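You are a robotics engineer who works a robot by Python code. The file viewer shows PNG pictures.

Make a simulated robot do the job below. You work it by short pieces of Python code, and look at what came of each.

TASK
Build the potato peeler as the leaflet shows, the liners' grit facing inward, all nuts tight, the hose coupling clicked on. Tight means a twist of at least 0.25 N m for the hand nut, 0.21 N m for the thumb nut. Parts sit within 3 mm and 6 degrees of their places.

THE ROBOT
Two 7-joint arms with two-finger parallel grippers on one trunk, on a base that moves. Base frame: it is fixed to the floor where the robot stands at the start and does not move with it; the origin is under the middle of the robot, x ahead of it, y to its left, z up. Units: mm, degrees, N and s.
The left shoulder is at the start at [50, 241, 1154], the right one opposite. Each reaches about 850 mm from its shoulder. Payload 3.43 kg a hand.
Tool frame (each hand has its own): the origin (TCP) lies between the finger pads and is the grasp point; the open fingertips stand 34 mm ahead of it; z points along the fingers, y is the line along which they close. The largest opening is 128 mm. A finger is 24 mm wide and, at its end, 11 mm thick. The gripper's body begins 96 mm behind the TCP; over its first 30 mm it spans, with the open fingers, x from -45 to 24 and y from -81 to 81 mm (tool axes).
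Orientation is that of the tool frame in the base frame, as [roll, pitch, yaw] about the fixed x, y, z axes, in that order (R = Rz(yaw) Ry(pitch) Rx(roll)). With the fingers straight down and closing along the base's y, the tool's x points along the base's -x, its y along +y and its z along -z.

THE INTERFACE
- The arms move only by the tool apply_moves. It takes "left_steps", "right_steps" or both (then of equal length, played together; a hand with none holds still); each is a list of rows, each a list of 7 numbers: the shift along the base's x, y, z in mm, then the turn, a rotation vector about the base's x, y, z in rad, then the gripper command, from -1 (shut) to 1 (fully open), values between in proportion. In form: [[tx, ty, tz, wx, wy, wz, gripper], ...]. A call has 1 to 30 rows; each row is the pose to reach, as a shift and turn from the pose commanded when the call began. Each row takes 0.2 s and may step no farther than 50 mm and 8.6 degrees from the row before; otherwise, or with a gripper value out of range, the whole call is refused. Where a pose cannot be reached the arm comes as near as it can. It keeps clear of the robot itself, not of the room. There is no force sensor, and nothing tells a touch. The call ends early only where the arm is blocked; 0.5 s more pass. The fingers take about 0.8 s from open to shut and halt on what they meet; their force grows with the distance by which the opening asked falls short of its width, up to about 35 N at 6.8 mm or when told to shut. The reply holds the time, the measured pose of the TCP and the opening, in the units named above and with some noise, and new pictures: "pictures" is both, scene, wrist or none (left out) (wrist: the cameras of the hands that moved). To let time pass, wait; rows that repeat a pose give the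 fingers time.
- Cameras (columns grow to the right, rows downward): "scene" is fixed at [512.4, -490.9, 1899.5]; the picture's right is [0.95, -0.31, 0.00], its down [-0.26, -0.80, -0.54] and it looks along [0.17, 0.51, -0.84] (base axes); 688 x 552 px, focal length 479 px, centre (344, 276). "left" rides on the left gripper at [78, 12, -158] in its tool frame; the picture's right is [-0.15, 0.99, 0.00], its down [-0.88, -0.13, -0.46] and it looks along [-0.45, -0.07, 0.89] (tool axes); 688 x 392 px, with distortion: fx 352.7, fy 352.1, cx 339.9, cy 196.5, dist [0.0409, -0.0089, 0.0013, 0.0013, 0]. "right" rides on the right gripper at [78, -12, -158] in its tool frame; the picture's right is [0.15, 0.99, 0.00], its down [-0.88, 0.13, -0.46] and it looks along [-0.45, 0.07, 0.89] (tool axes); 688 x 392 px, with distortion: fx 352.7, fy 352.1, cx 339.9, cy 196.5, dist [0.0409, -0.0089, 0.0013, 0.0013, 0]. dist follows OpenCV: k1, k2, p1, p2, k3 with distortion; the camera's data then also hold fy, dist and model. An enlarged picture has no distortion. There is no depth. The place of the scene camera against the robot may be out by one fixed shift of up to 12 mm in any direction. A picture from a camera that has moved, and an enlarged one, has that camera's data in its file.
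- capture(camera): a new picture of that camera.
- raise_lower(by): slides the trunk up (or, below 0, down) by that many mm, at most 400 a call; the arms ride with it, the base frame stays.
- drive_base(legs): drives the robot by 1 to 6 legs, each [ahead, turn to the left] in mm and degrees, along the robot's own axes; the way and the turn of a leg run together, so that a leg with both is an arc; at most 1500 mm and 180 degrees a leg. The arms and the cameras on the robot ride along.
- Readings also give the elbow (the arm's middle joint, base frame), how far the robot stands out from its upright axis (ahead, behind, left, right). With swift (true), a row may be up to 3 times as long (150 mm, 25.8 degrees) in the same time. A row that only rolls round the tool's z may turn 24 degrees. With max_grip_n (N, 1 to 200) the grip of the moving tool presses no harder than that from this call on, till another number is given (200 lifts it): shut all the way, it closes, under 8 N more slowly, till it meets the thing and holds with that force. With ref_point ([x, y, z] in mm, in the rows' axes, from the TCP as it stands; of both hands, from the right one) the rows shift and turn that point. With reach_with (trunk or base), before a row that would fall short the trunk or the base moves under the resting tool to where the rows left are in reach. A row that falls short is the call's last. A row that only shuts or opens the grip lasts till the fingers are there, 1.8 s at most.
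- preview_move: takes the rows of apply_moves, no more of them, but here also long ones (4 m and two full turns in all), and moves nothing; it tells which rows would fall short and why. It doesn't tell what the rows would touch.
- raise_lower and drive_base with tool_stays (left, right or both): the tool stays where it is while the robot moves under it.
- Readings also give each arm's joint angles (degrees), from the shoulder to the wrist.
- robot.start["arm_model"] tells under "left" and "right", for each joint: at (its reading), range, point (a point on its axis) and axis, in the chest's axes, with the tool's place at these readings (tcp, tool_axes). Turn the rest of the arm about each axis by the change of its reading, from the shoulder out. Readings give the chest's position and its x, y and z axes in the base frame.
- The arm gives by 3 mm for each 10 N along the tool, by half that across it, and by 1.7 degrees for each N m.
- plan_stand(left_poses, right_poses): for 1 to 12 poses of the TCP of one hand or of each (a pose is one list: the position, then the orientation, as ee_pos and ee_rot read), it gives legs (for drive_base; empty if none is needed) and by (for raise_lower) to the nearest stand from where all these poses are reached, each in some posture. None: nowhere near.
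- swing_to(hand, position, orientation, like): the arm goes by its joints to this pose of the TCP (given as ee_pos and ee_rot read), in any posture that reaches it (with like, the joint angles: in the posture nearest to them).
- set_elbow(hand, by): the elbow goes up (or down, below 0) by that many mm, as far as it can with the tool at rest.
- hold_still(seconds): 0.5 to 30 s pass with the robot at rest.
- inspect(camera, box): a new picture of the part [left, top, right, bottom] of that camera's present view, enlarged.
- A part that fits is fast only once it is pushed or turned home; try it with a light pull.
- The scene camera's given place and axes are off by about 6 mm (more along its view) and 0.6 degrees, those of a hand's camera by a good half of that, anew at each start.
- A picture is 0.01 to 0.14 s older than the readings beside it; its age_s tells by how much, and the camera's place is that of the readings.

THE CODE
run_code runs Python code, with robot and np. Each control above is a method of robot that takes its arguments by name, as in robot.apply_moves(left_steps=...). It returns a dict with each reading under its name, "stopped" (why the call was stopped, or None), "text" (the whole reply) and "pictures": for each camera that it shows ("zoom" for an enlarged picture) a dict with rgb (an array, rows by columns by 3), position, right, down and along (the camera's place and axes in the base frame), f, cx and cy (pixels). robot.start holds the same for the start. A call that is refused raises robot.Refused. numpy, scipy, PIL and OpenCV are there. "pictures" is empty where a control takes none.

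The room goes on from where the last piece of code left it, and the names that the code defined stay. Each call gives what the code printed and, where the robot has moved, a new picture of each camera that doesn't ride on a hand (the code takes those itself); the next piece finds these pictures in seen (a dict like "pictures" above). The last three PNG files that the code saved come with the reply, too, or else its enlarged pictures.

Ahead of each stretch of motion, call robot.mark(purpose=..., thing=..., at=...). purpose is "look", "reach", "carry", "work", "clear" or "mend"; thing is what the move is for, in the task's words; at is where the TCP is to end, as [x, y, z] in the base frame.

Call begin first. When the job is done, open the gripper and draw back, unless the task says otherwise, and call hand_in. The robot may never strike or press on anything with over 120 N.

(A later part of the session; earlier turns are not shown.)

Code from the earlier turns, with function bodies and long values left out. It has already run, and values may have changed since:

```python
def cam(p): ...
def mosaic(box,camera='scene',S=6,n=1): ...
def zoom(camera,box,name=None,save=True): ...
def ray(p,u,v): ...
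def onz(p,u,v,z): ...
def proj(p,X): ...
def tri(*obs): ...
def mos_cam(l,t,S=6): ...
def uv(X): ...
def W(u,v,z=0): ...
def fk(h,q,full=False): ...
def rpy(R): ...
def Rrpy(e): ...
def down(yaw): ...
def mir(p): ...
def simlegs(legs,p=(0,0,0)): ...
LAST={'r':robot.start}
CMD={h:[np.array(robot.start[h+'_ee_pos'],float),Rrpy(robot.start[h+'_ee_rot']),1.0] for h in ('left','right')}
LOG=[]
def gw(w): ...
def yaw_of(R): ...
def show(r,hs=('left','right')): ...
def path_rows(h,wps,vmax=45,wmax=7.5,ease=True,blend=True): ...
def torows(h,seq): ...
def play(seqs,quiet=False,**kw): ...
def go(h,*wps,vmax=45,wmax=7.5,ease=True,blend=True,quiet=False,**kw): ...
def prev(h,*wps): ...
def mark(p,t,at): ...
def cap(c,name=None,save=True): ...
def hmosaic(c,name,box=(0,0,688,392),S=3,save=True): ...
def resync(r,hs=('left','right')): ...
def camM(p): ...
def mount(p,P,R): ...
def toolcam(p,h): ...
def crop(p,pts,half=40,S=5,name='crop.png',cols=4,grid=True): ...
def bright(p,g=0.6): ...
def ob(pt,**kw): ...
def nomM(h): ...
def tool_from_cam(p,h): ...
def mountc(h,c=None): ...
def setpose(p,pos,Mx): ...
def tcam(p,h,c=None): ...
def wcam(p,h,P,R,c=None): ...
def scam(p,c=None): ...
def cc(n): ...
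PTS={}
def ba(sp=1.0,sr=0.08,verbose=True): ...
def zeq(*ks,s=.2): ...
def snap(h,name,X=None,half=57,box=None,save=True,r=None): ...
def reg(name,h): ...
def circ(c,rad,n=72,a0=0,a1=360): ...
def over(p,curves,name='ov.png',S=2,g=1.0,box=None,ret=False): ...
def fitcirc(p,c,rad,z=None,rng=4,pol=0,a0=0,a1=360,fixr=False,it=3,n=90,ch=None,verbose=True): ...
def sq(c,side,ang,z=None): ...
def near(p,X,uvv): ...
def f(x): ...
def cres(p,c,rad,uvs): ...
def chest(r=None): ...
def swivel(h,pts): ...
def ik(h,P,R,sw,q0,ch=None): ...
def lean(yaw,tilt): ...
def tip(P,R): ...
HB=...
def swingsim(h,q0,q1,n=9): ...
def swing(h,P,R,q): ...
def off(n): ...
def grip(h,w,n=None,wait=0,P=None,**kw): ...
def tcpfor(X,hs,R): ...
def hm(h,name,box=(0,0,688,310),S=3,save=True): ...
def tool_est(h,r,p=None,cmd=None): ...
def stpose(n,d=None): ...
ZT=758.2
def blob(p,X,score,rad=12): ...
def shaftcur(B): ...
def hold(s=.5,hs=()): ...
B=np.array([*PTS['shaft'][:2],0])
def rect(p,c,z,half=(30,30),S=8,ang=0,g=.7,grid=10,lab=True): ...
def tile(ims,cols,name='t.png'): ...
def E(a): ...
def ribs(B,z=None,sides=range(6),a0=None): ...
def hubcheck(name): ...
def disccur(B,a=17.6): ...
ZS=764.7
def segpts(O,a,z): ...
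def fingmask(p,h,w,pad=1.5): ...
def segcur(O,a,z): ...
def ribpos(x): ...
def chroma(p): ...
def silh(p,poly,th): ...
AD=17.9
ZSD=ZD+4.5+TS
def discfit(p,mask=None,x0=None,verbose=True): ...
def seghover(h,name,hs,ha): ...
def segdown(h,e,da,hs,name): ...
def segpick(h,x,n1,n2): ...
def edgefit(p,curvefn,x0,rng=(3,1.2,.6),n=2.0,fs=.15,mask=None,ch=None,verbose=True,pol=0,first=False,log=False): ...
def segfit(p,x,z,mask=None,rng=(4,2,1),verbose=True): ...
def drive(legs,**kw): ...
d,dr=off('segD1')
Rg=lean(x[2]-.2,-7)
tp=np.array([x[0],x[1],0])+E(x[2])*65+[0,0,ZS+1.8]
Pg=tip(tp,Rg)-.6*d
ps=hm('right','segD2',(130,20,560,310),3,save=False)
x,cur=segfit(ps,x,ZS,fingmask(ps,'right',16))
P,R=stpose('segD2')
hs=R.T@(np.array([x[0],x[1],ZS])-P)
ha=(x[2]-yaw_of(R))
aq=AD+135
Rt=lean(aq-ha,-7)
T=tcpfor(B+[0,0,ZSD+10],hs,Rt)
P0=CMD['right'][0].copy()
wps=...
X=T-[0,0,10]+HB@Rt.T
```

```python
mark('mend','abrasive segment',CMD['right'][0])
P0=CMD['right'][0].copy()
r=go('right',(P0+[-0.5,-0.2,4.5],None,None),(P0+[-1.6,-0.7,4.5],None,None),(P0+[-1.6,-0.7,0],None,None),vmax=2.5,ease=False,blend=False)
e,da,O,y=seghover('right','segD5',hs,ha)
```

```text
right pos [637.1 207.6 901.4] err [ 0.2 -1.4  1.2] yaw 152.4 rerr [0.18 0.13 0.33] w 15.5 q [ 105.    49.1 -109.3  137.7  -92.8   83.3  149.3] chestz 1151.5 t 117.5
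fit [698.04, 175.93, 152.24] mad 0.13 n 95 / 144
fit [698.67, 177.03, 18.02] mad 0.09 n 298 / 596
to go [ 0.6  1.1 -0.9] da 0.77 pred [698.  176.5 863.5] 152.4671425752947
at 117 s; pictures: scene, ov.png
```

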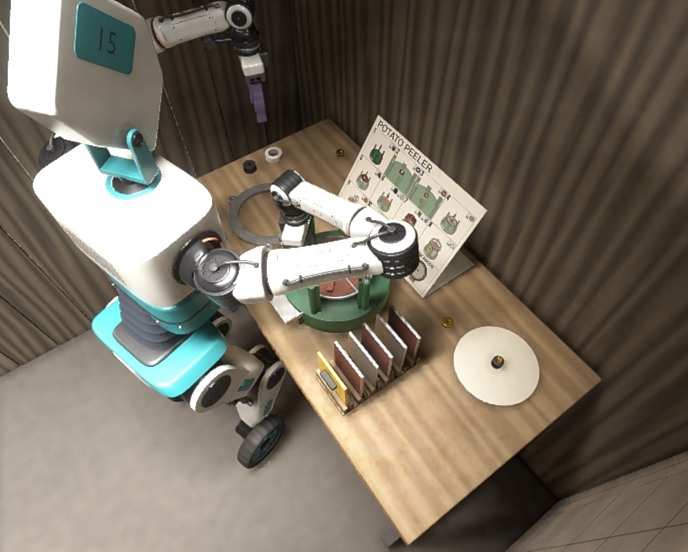

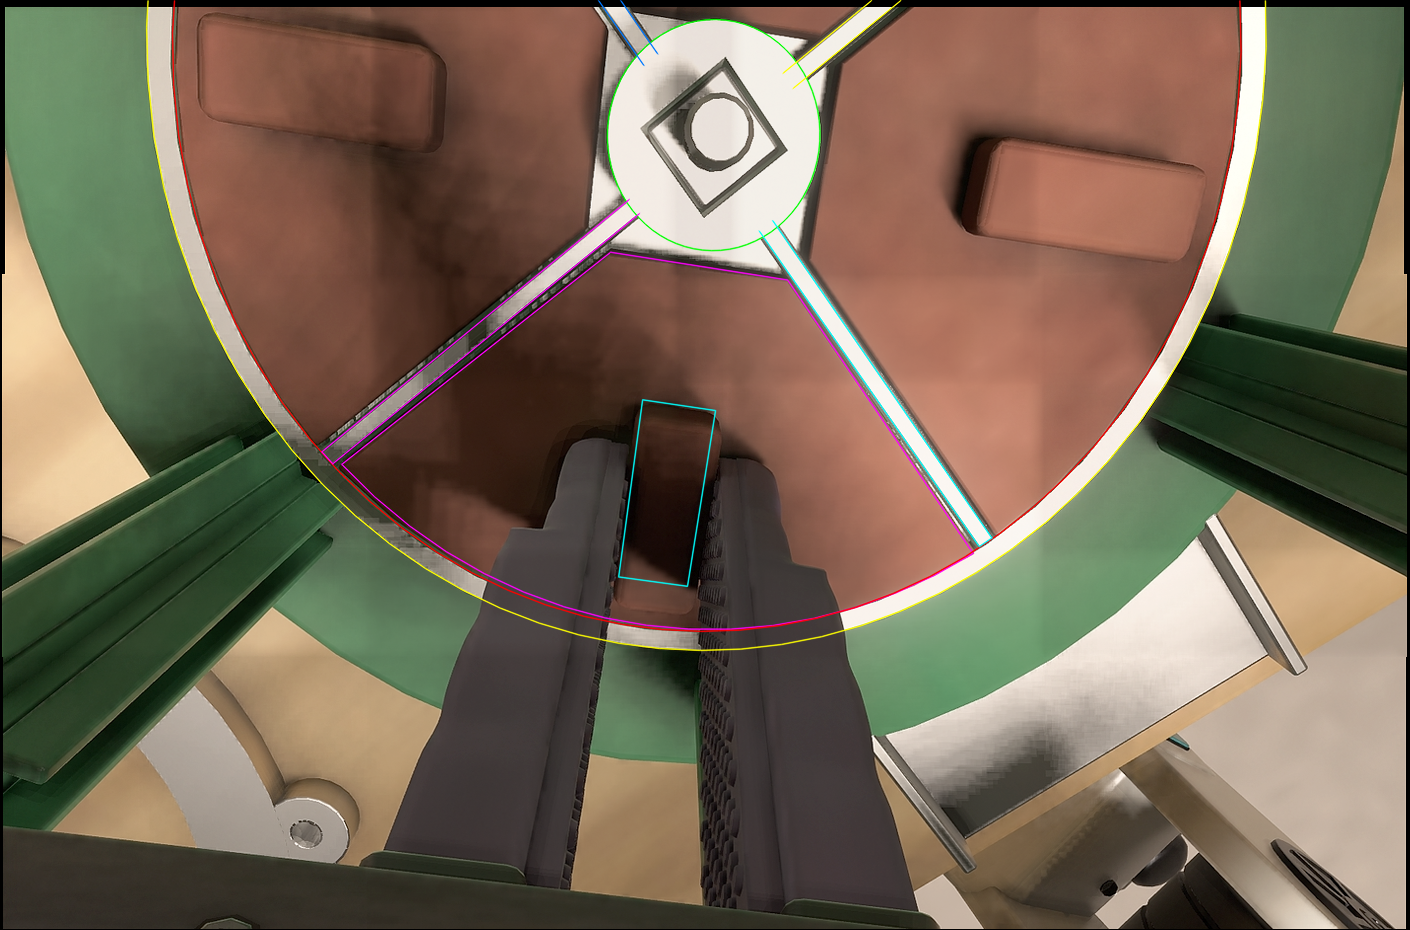

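```python
mark('clear','abrasive segment',[735,-125,1060])
grip('right',32,quiet=True)
P0=CMD['right'][0].copy()
r=go('right',(P0+[0,0,60],None,None),(P0+[25,-15,150],lean(-207,-4),None),(np.array([720,60,1065]),-190,None),(np.array([735,-125,1060]),-162.4,None))
pq=snap('scene','s',B+[0,0,860],half=57)
wh=onz(cc('C1'),680,257,776);hn=PTS['handnut'].copy();print(wh,hn)
pw=snap('left','wh0',(wh+hn)/2,half=100)
```

```text
right pos [ 724.3   31.5 1066.2] err [-10.7 156.5   6.2] yaw 174.2 rerr [  0.1    0.01 -23.4 ] w 31.4 q [121.2  89.3 -88.4 125.4 -69.2 115.9  80.9] chestz 1151.9 t 121.3
[653.1 726.  776. ] [565.9 695.4 778.3]
at 121 s; pictures: scene, s.png, wh0.png
```

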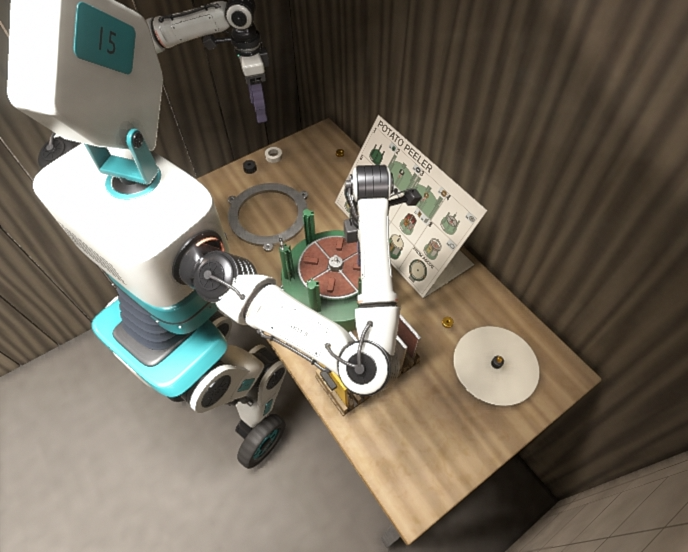

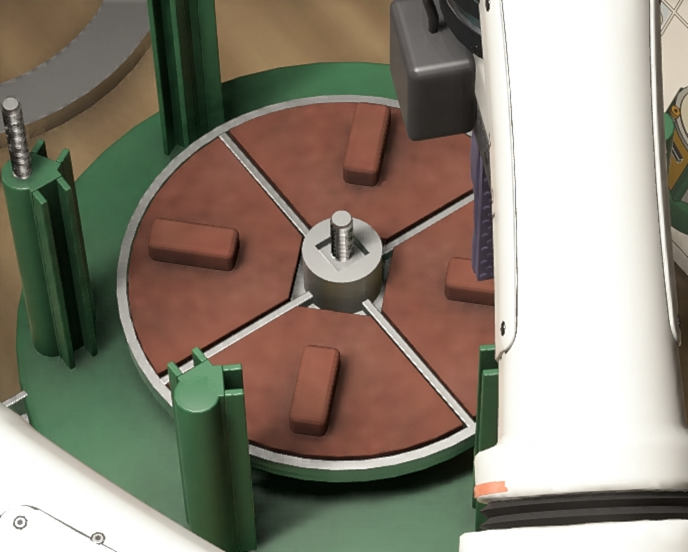

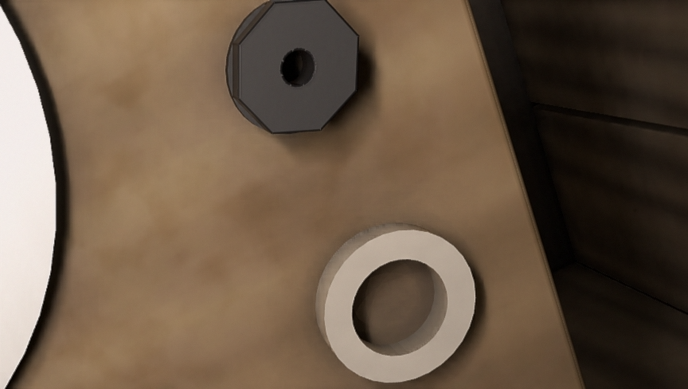

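```python
print(LAST['r']['text'])
def play(seqs,quiet=False,**kw):
    n=max(len(s) for s in seqs.values())
    seqs={h:s+[s[-1]]*(n-len(s)) for h,s in seqs.items()}
    i=0
    while i<n:
        j=min(n,i+30)
        r=robot.apply_moves(**{h+'_steps':torows(h,s[i:j]) for h,s in seqs.items()},**kw)
        for h,s in seqs.items(): CMD[h]=list(s[j-1])
        LAST['r']=r;LOG.append((r['t'],{h:list(CMD[h]) for h in CMD},{k:v for k,v in r.items() if k!='pictures'}))
        bad=r.get('stopped') or 'short' in r['text'] or any(np.linalg.norm(np.array(r[h+'_ee_pos'])-CMD[h][0])>25 for h in seqs)
        if bad:
            print('!!',r['text'])
            for h in seqs: CMD[h][0],CMD[h][1]=tool_est(h,r)
            raise RuntimeError('move ended early')
        i=j
    if not quiet: show(r,tuple(seqs))
    return r
CMD['right'][0],CMD['right'][1]=tool_est('right',LAST['r'])
prev('right',(np.array([745,-40,1040]),-175,None),(np.array([750,-140,1010]),-162.4,None))
prev('right',(np.array([780,-40,1050]),-175,None),(np.array([790,-140,1020]),-162.4,None))
```

```text
t: 121.3
left_ee_pos: [617.6, 608.5, 1076.2]
left_ee_rot: [-179.8, 0.2, 179.6]
left_width: 71.6
left_joint angles: [106.1, 26.5, -85.5, 76.1, 101.7, -104.4, 17.1]
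left_elbow: [332.8, 676.9, 1230.6]
right_ee_pos: [724.3, 31.5, 1066.2]
right_ee_rot: [-179.9, 0.0, -5.8]
right_width: 31.4
right_joint angles: [121.2, 89.3, -88.4, 125.4, -69.2, 115.9, 80.9]
right_elbow: [636.6, -220.0, 1164.5]
right hand out of reach, approached as far as the arm can: row 9 (row 9: joint 1, 6 at its end (1 is at the shoulder); short by 21.0 mm and 3.0 degrees)
right joints allow a turn about the tool's z of: [90.0, -250.0]
trunk travel left (down, up): [-323.0, 78.0]
robot x, y, heading: [271.8, 196.3, 34.3]
stands out: [576.0, 280.0, 427.0, 613.0]
chest position: [270.3, 195.6, 1151.9]
chest axes: [[0.8275, 0.5615, 0.0], [-0.5615, 0.8275, 0.0], [0.0, 0.0, 1.0]]
right hand would fall short: row 1, 2, 3, 4, 5, 6 (row 1: joint 6 at its end (1 is at the shoulder); short by 19.0 mm and 3.0 degrees; another posture of the arm reaches the last pose; with reach_with the robot looks for a place from which the rows are in reach)
right hand would fall short: row 1, 2, 3, 4, 5, 6 (row 1: joint 6 at its end (1 is at the shoulder); short by 21.0 mm and 2.0 degrees; another posture of the arm reaches the last pose; with reach_with the robot looks for a place from which the rows are in reach)
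at 121 s; pictures: scene
```

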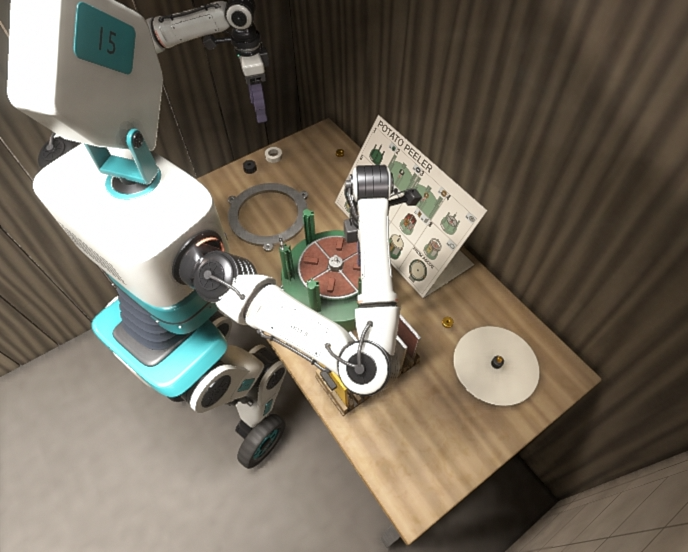

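```python
P0=CMD['right'][0].copy()
for wps in [[(P0+[4,-30,-20],-182,None),(np.array([735,-70,1005]),-175,None),(np.array([750,-160,990]),-162.4,None)],
            [(P0+[40,-20,-10],-182,None),(np.array([800,-70,1010]),-175,None),(np.array([810,-160,990]),-162.4,None)]]:
    prev('right',*wps)
```

```text
every row is in reach
right hand would fall short: row 1 (row 1: joint 6 at its end (1 is at the shoulder); short by 21.0 mm and 2.0 degrees; another posture of the arm reaches the last pose; with reach_with the robot looks for a place from which the rows are in reach)
at 121 s; pictures: scene
```

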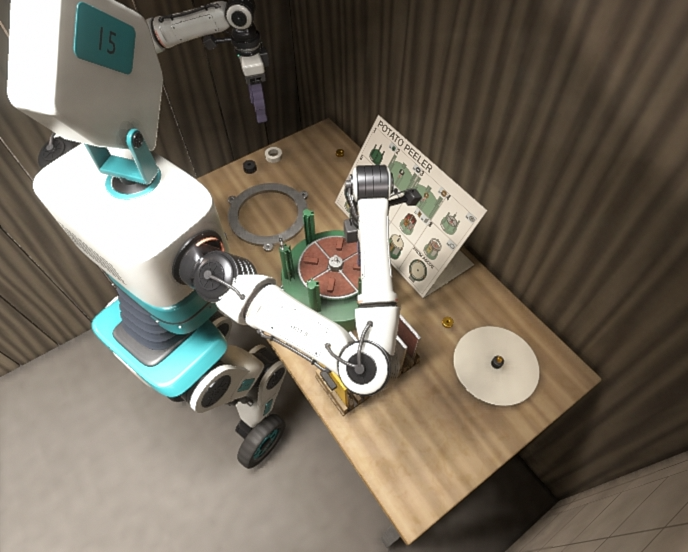

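```python
mark('clear','abrasive segment',[750,-160,990])
r=go('right',(P0+[4,-30,-20],-182,None),(np.array([735,-70,1005]),-175,None),(np.array([750,-160,990]),-162.4,None))
Xw,e=tri((pw,399,306),(cc('C1'),680,256.5));print(Xw,e)
c,ro=fitcirc(pw,Xw,27,rng=2,a0=[(-50,130)]);c,ri=fitcirc(pw,Xw,17.7,rng=1.5)
Xn,e=tri((pw,297,67.5),(cc('C1'),535,326),(cc('L1'),1348,406));print(Xn,e)
wh=c
oct_=np.array([onz(pw,u,v,Xn[2]) for u,v in [(239,40),(236,95),(272,132),(320,129),(356,86),(358,35),(324,0),(276,0)]])
print(np.linalg.norm(oct_[:,:2]-Xn[:2],axis=1),np.degrees(np.arctan2(*(oct_-Xn)[:,1::-1].T))%45)
over(pw,[circ(wh,ro),circ(wh,ri),circ([*wh[:2],ZT],ro),circ([*wh[:2],ZT],ri),circ([*Xn[:2],ZT],22),circ(Xn,5.5)],S=2,g=.6)
over(cc('C1'),[circ(wh,ro),circ(wh,ri),circ([*wh[:2],ZT],ro),circ([*Xn[:2],ZT],22),circ([*Xn[:2],ZT+5],22),circ(Xn,5.5)],S=5,g=.6,box=(480,200,760,400),name='o1.png')
```

```text
right pos [ 750.2 -161.3  987.7] err [ 0.2 -1.3 -2.3] yaw -162.3 rerr [0.16 0.16 0.1 ] w 31.4 q [ 81.6 121.8 -71.4 114.3 -80.9  98.8  10.4] chestz 1148.7 t 123.5
[653.3 728.3 774.2] [0.1 0.1]
circle [654.01, 728.39, 774.18] r 28.02 mad 0.06 n 45
circle [653.97, 728.38, 774.18] r 17.71 mad 0.05 n 90
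[566.1 695.5 778.1] [0.3 0.2 0.2]
[21.8 22.1 21.7 21.9 21.6 21.8 21.1 21.8] [14.5 14.7 17.5 17.4 19.7 16.9 16.2 14.9]
at 123 s; pictures: scene, ov.png, o1.png
```

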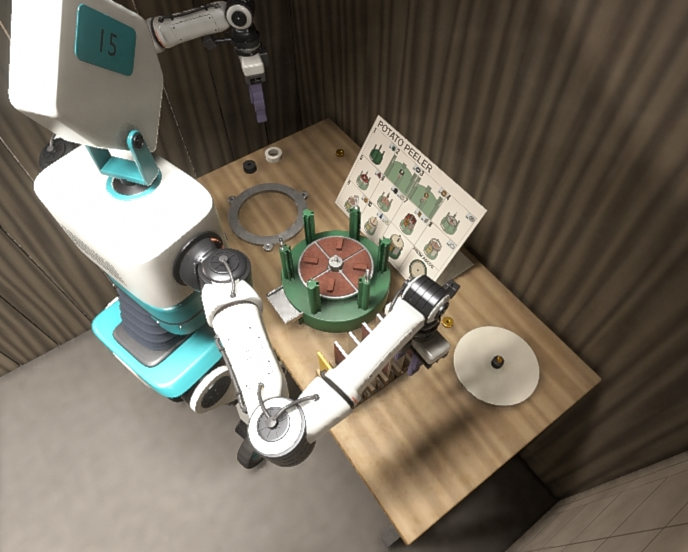

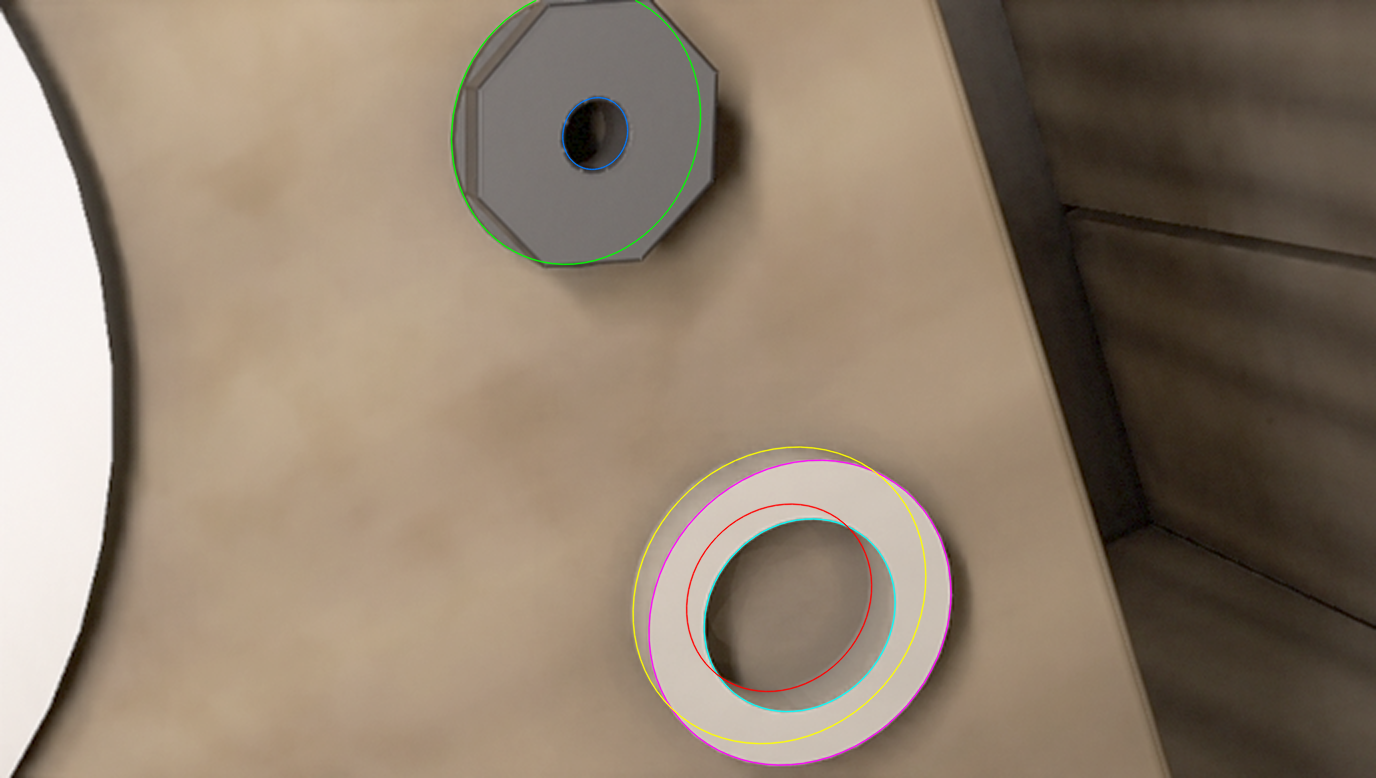

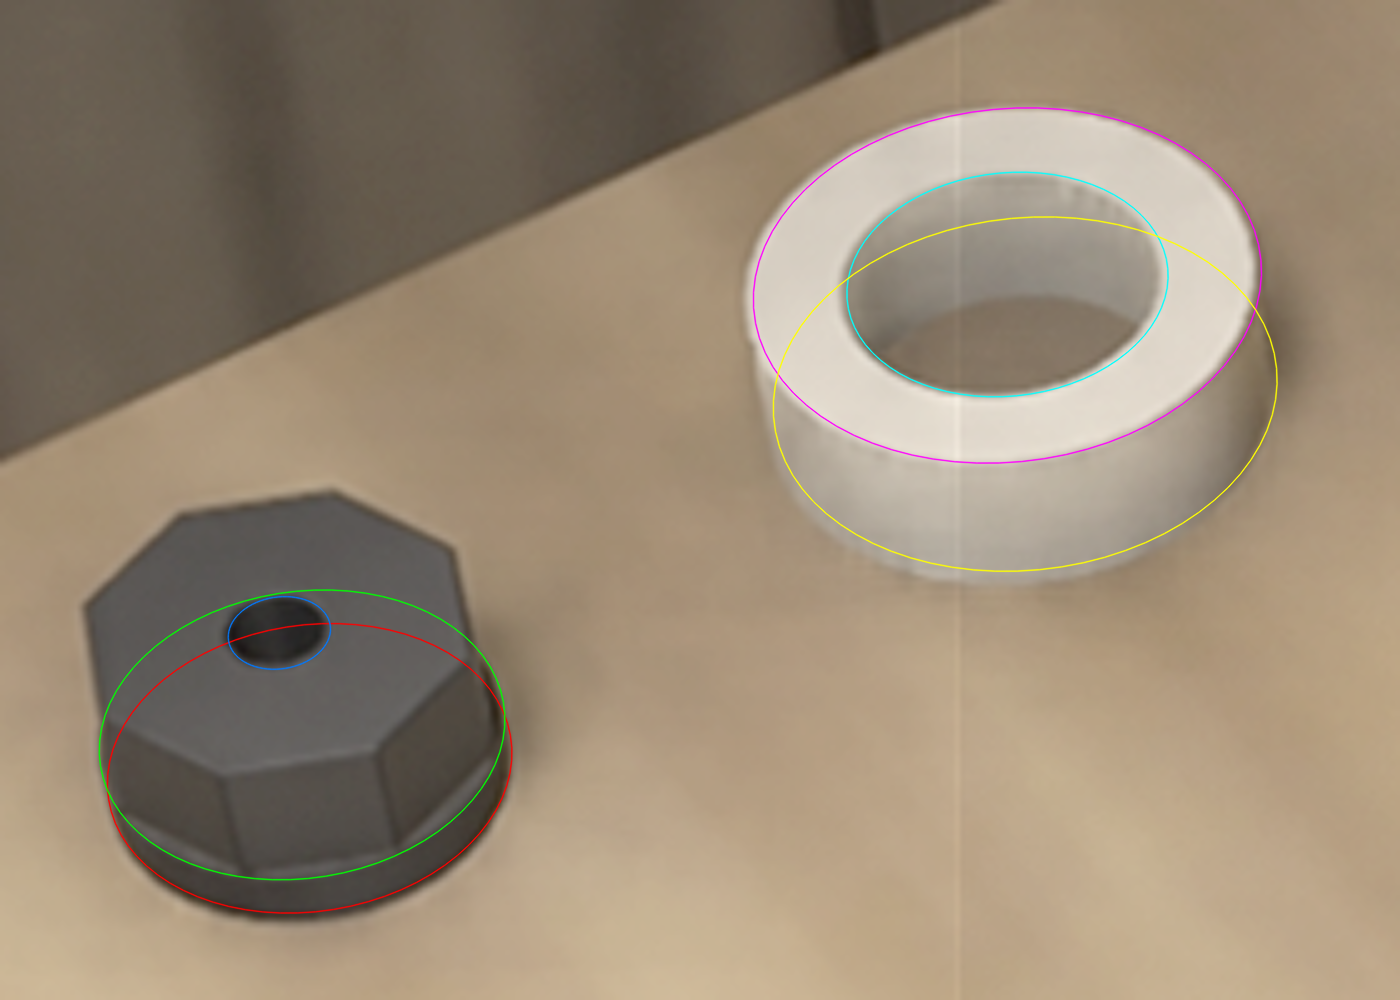

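```python
ZT=757.6
Pg=np.array([wh[0],wh[1],ZT+3+34])
wps=[(Pg+[-8,-25,170],14,74),(Pg+[0,0,55],17.6,74)]
prev('left',*wps,(Pg,None,None))
mark('reach','white ring',Pg)
r=go('left',*wps)
ps=snap('left','wh1',wh,half=100,save=False)
c,ri=fitcirc(ps,wh,17.7,rng=3);c2,ro=fitcirc(ps,c,28,rng=1.5);print(off('wh1'))
over(ps,[circ(c,ro),circ(c,ri),circ([*c[:2],ZT],ro),circ([*c[:2],ZT],ri)],S=2,g=.8)
```

```text
every row is in reach
left pos [654.9 728.5 848.4] err [ 0.9  0.1 -1.2] yaw 17.5 rerr [ 0.07  0.13 -0.1 ] w 74.2 q [ 84.1  22.4 -92.5  49.   88.9 -83.   10. ] chestz 1152.3 t 125.6
circle [654.3, 728.16, 774.18] r 17.73 mad 0.02 n 90
circle [654.28, 728.17, 774.18] r 27.99 mad 0.03 n 90
(array([ 1.2, -0.3, -1.6]), array([ 0.1,  0.1, -0.2]))
at 126 s; pictures: scene, ov.png
```

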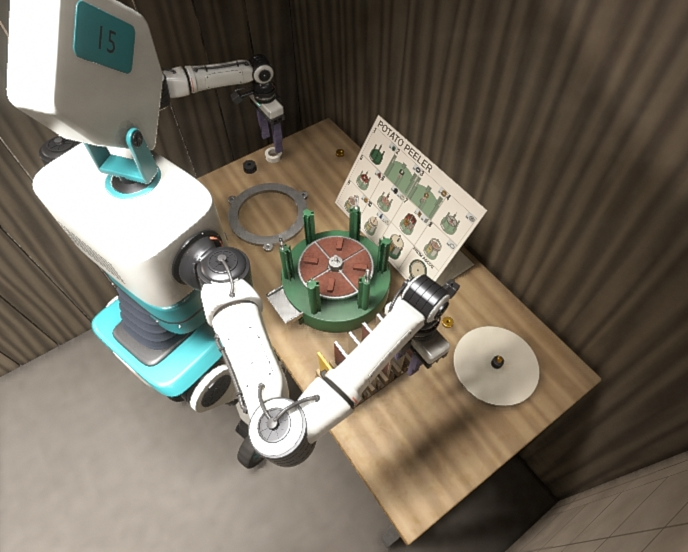

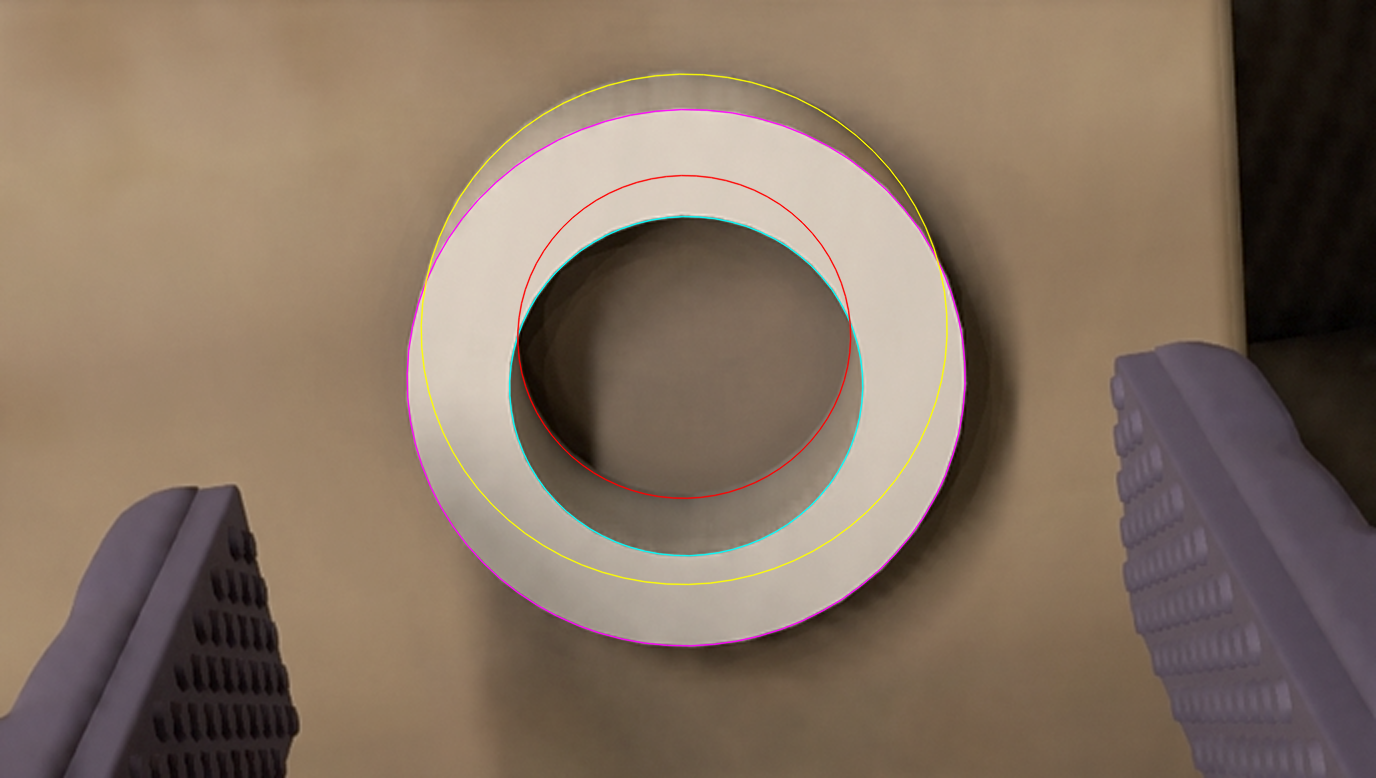

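```python
d,dr=off('wh1');wh=c
Pg=np.array([wh[0],wh[1],ZT+3+34])-d*[.7,.7,0]
go('left',(Pg+[0,0,22],None,None),(Pg,None,None),vmax=25,quiet=True)
r=grip('left',0,n=20)
ps=snap('left','wh2',wh,half=100,save=False)
c,ri=fitcirc(ps,wh,17.7,rng=2)
P,R=stpose('wh2');hw=R.T@(c-P);print(hw)
T=tcpfor(B+[0,0,902],hw,CMD['left'][1])
P0=CMD['left'][0].copy()
wps=[(P0+[0,-5,70],None,None),(P0+[5,-150,170],None,None),(np.array([675,330,1020]),None,None),(T+[0,10,90],None,None),(T+[0,0,35],None,None),(T,None,None)]
prev('left',*wps)
mark('carry','white ring',T-[0,0,22])
r=go('left',*wps)
def ringcheck(name,hw,ri=17.7,ro=28):
    ps=snap('left',name,B+[0,0,895],half=100,save=False)
    P,R=stpose(name);sc=P+R@hw
    c,_=fitcirc(ps,sc,ri,rng=1,fixr=True)
    tl,rt=fitcirc(ps,B+[0,0,904.2],3.95,rng=2,fixr=True);print('ring',c-B,'rel',c-tl)
    over(ps,[circ(c,ri),circ(c,ro),circ(tl,4),circ([*tl[:2],880.5],17)],S=2,g=1);return c-tl
e=ringcheck('wh3',hw)
```

```text
left pos [654.3 728.5 794.5] err [ 0.8  0.1 -0.1] yaw 17.7 rerr [ 0.03 -0.1   0.1 ] w 55.0 q [ 78.6  20.1 -92.2  44.1  86.8 -78.1   8.1] chestz 1152.3 t 128.3
circle [654.78, 728.39, 774.18] r 17.76 mad 0.02 n 90
[ 0.6 -0.1 20. ]
left hand would fall short: row 14, 15, 16, 17, 18 (row 14: the arm would meet the robot's body; short by 38.0 mm and 0.0 degrees; no clear posture reaches the last pose from here; it does with the tool turned by [-29.0, -9.0, 0.0] degrees about the base axes; with reach_with the robot looks for a place from which the rows are in reach)
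!! t: 131.5
left_ee_pos: [685.1, 280.4, 1020.6]
left_ee_rot: [180.0, -0.1, -162.2]
left_width: 55.0
left_joint angles: [103.7, -17.5, -85.4, 63.7, 101.6, -96.1, 66.0]
left_elbow: [467.1, 487.9, 1218.5]
left hand out of reach, approached as far as the arm can: row 14 (row 14: the arm would meet the robot's body; short by 38.0 mm and 0.0 degrees)
right_ee_pos: [749.9, -160.5, 988.9]
right_ee_rot: [-179.8, 0.1, 17.7]
right_width: 31.4
right_joint angles: [83.8, 121.5, -72.8, 114.4, -81.8, 99.7, 10.7]
right_elbow: [481.9, -284.3, 1170.4]
left joints allow a turn about the tool's z of: [70.0, -20.0]
trunk travel left (down, up): [-323.0, 79.0]
robot x, y, heading: [271.7, 196.4, 34.3]
stands out: [438.0, 280.0, 305.0, 634.0]
chest position: [269.4, 196.1, 1150.3]
chest axes: [[0.8274, 0.5615, -0.0002], [-0.5615, 0.8274, -0.0004], [-0.0001, 0.0004, 1.0]]
Traceback (most recent call last):
  File "code82", line 14, in <module>
    r=go('left',*wps)
  File "code12", line 56, in go
    return play({h:path_rows(h,wps,vmax,wmax,ease,blend)},quiet=quiet,**kw)
  File "code78", line 16, in play
    raise RuntimeError('move ended early')
RuntimeError: move ended early
at 132 s; pictures: scene, 458_zoom.png
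```

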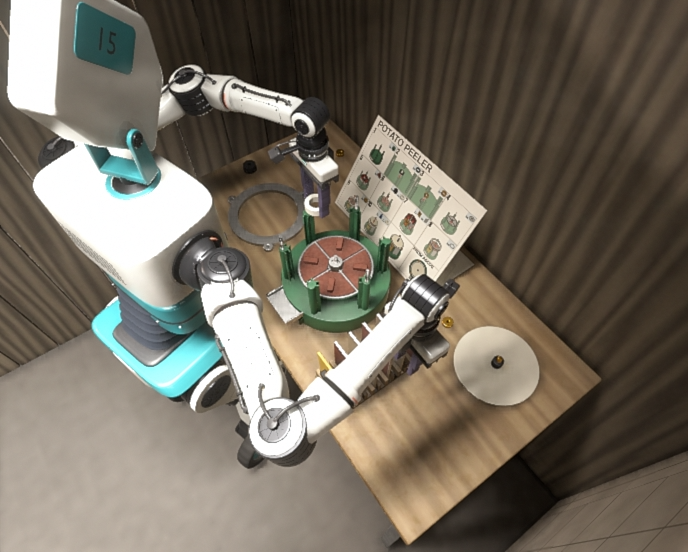

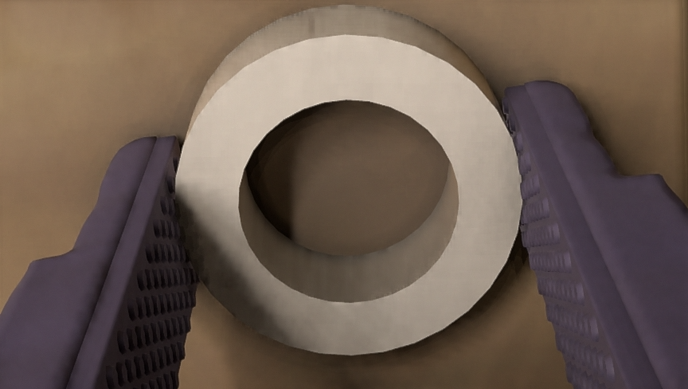

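```python
def reach_ok(h,seq):
    for i in range(0,1):
        s=seq if len(seq)<=30 else seq[::-1][::int(np.ceil(len(seq)/30))][::-1]
        t=robot.preview_move(**{h+'_steps':torows(h,s)})['text']
    return t
def go(h,*wps,vmax=45,wmax=7.5,ease=True,blend=True,quiet=False,check=True,**kw):
    seq=path_rows(h,wps,vmax,wmax,ease,blend)
    if check:
        t=reach_ok(h,seq)
        if 'every row is in reach' not in t: raise RuntimeError('not run: '+t)
    return play({h:seq},quiet=quiet,**kw)
mark('carry','white ring',T-[0,0,22])
r=drive([[0,-27]],tool_stays='left')
```

```text
t: 136.1
left_ee_pos: [684.7, 280.0, 1020.5]
left_ee_rot: [-179.9, -0.1, -162.5]
left_width: 55.0
left_joint angles: [102.5, 18.2, -86.3, 95.6, 102.7, -96.3, 88.8]
left_elbow: [567.6, 554.4, 1220.2]
right_ee_pos: [536.4, -340.4, 988.9]
right_ee_rot: [-180.0, -0.2, -9.4]
right_width: 31.4
right_joint angles: [83.0, 122.0, -72.9, 114.8, -81.8, 98.4, 10.6]
right_elbow: [239.2, -328.3, 1179.2]
trunk travel left (down, up): [-324.0, 77.0]
robot x, y, heading: [267.9, 197.3, 7.3]
stands out: [469.0, 280.0, 374.0, 634.0]
chest position: [269.9, 194.8, 1153.0]
chest axes: [[0.992, 0.1262, 0.0], [-0.1262, 0.992, 0.0], [0.0, 0.0, 1.0]]
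robot uv [315.1 107.4]
at 136 s; pictures: scene
```

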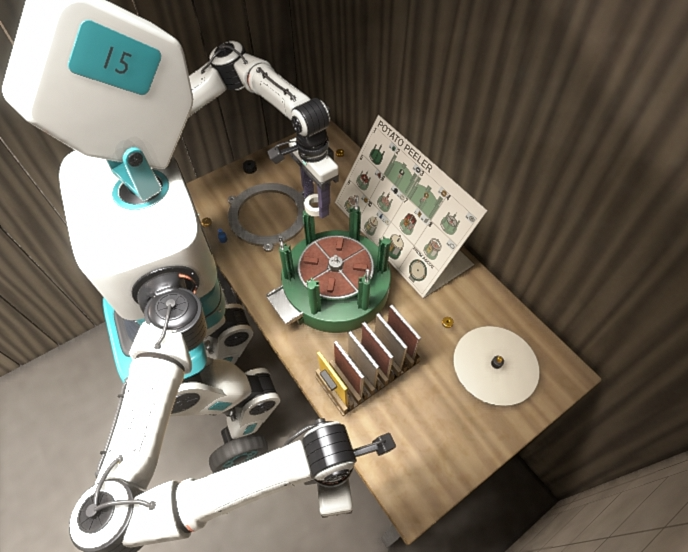

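```python
def ringcheck(name,hw,ri=17.7,ro=28):
    ps=snap('left',name,B+[0,0,895],half=100,save=False)
    P,R=stpose(name);sc=P+R@hw
    c,_=fitcirc(ps,sc,ri,rng=1,fixr=True)
    tl,rt=fitcirc(ps,B+[0,0,904.2],3.95,rng=2,fixr=True);print('ring',c-B,'rel',c-tl)
    over(ps,[circ(c,ri),circ(c,ro),circ(tl,4),circ([*tl[:2],880.5],17)],S=2,g=1);return c-tl
r=go('left',(T+[-3,15,90],17.6,None),(T+[0,0,35],None,None),(T,None,None),vmax=35)
e=ringcheck('wh3',hw)
```

```text
left pos [699.8 178.1 921.7] err [-1.7  1.1 -0.3] yaw 17.4 rerr [ 0.1   0.03 -0.2 ] w 55.0 q [ 93.2   0.  -93.5  81.5  93.8 -87.   91.4] chestz 1156.2 t 138.0
circle [699.86, 177.69, 901.98] r 17.70 mad 0.06 n 90
circle [700.39, 177.7, 904.2] r 3.95 mad 0.03 n 90
ring [ -1.1   0.9 902. ] rel [-0.5 -0.  -2.2]
at 138 s; pictures: scene, ov.png
```

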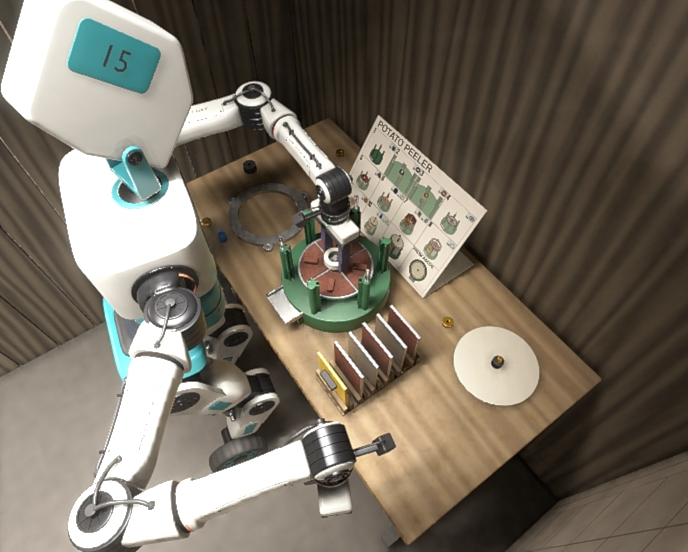

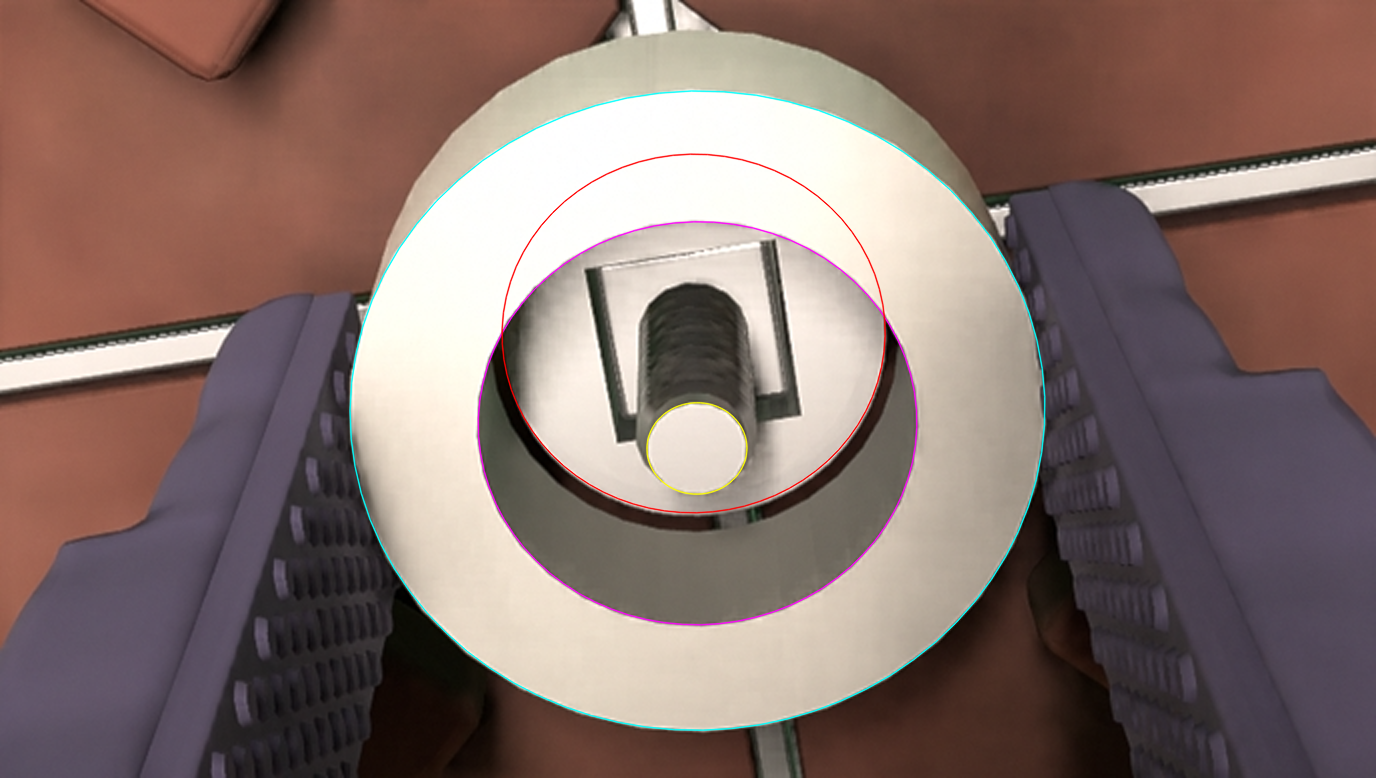

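```python
P0=CMD['left'][0].copy()
r=go('left',(P0+[0.6,0.1,-2],None,None),(P0+[0.6,0.1,-9],None,None),vmax=4,ease=False)
e=ringcheck('wh4',hw)
if e[2]<-9.3:
    P0=CMD['left'][0].copy()
    r=go('left',(P0+[-e[0]*.5,-e[1]*.5,-13.5],None,None),vmax=7)
    e=ringcheck('wh5',hw)
    pq=snap('scene','s',B+[0,0,880],half=57)
```

```text
left pos [702.  176.6 913.2] err [-0.1 -0.5  0.2] yaw 17.4 rerr [ 0.07  0.13 -0.2 ] w 55.0 q [ 92.4  -0.1 -94.   81.2  93.1 -86.4  91.3] chestz 1156.2 t 138.8
circle [701.0, 177.04, 893.49] r 17.70 mad 0.05 n 90
circle [700.6, 177.0, 904.2] r 3.95 mad 0.03 n 90
ring [  0.    0.3 893.5] rel [  0.4   0.  -10.7]
left pos [701.3 175.8 899.5] err [-0.6 -1.3  0. ] yaw 17.4 rerr [ 0.1   0.03 -0.2 ] w 55.0 q [ 91.   -0.3 -94.9  80.8  91.9 -85.4  91.1] chestz 1156.2 t 139.9
circle [701.31, 176.77, 880.16] r 17.70 mad 0.05 n 90
circle [700.15, 177.21, 904.2] r 3.95 mad 0.04 n 90
ring [  0.3   0.  880.2] rel [  1.2  -0.4 -24. ]
at 140 s; pictures: scene, ov.png, s.png
```

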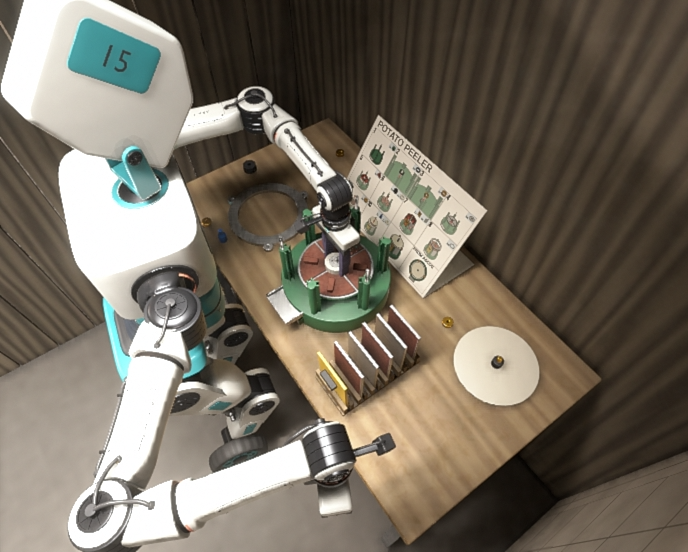

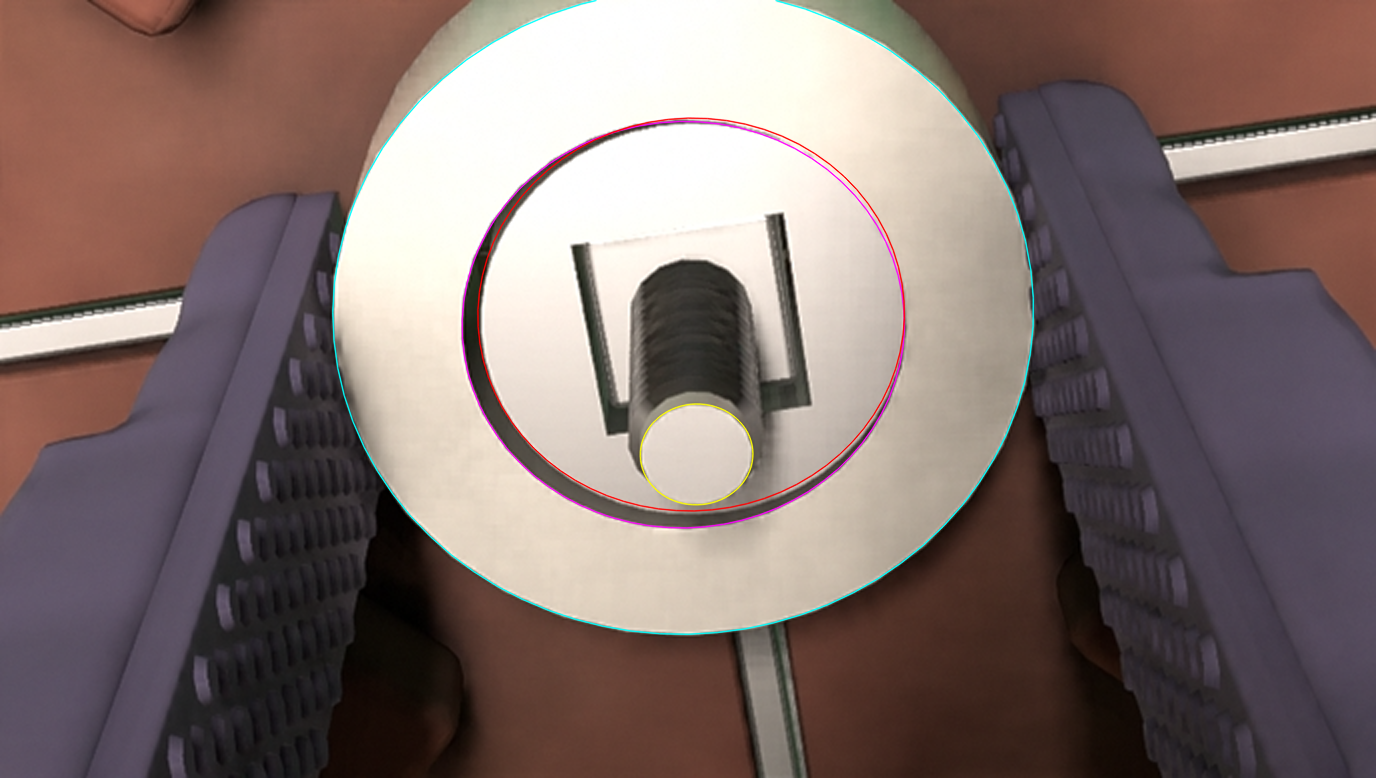

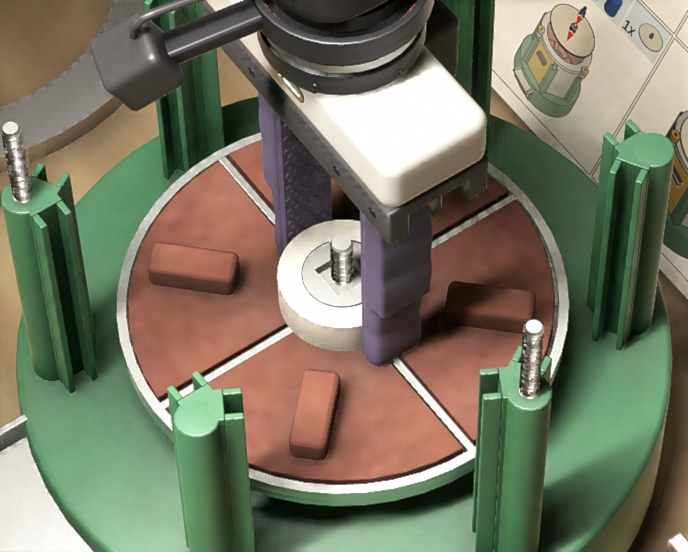

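```python
mark('clear','white ring',B+[0,0,1020])
grip('left',70,quiet=True)
hn=Xn.copy();Pg=np.array([hn[0],hn[1],ZT+7.5+34])
mark('reach','hand nut',Pg)
P0=CMD['left'][0].copy()
r=go('left',(P0+[0,0,60],None,None),(P0+[-10,50,125],22,None),(np.array([640,430,1010]),50,64),(Pg+[8,-25,130],80,58),(Pg+[0,0,50],84.8,58))
ps=snap('left','hn1',hn,half=90,save=False)
def octo(c,a,R=21.8,n=8): return np.array([np.array(c)+R*E(a+360/n*k) for k in range(n+1)])
x=edgefit(ps,lambda x:[octo([x[0],x[1],hn[2]],x[2],x[3]),circ([x[0],x[1],hn[2]],5.5,16)],[hn[0],hn[1],17.3,21.8],rng=(2.5,1,.6),log=True,n=1.2)
over(ps,[octo([x[0],x[1],hn[2]],x[2],x[3]),circ([x[0],x[1],hn[2]],5.5),circ([x[0],x[1],ZT],22),circ([x[0],x[1],ZT+6],22)],S=2,g=.6);print(off('hn1'))
pq=snap('scene','wh6s',B+[0,0,880],half=57)
```

```text
left pos [566.6 695.5 849. ] err [ 0.5  0.  -0.1] yaw 84.8 rerr [-0.12 -0.19  0.  ] w 57.9 q [ 83.4  88.6 -95.9 110.   85.6 -78.2  99.4] chestz 1152.7 t 144.7
fit [565.7, 696.43, 17.46, 21.73] mad 0.12 n 118 / 120
(array([0.6, 0.4, 0.2]), array([-0.1, -0.1, -0. ]))
at 145 s; pictures: scene, ov.png, wh6s.png
```

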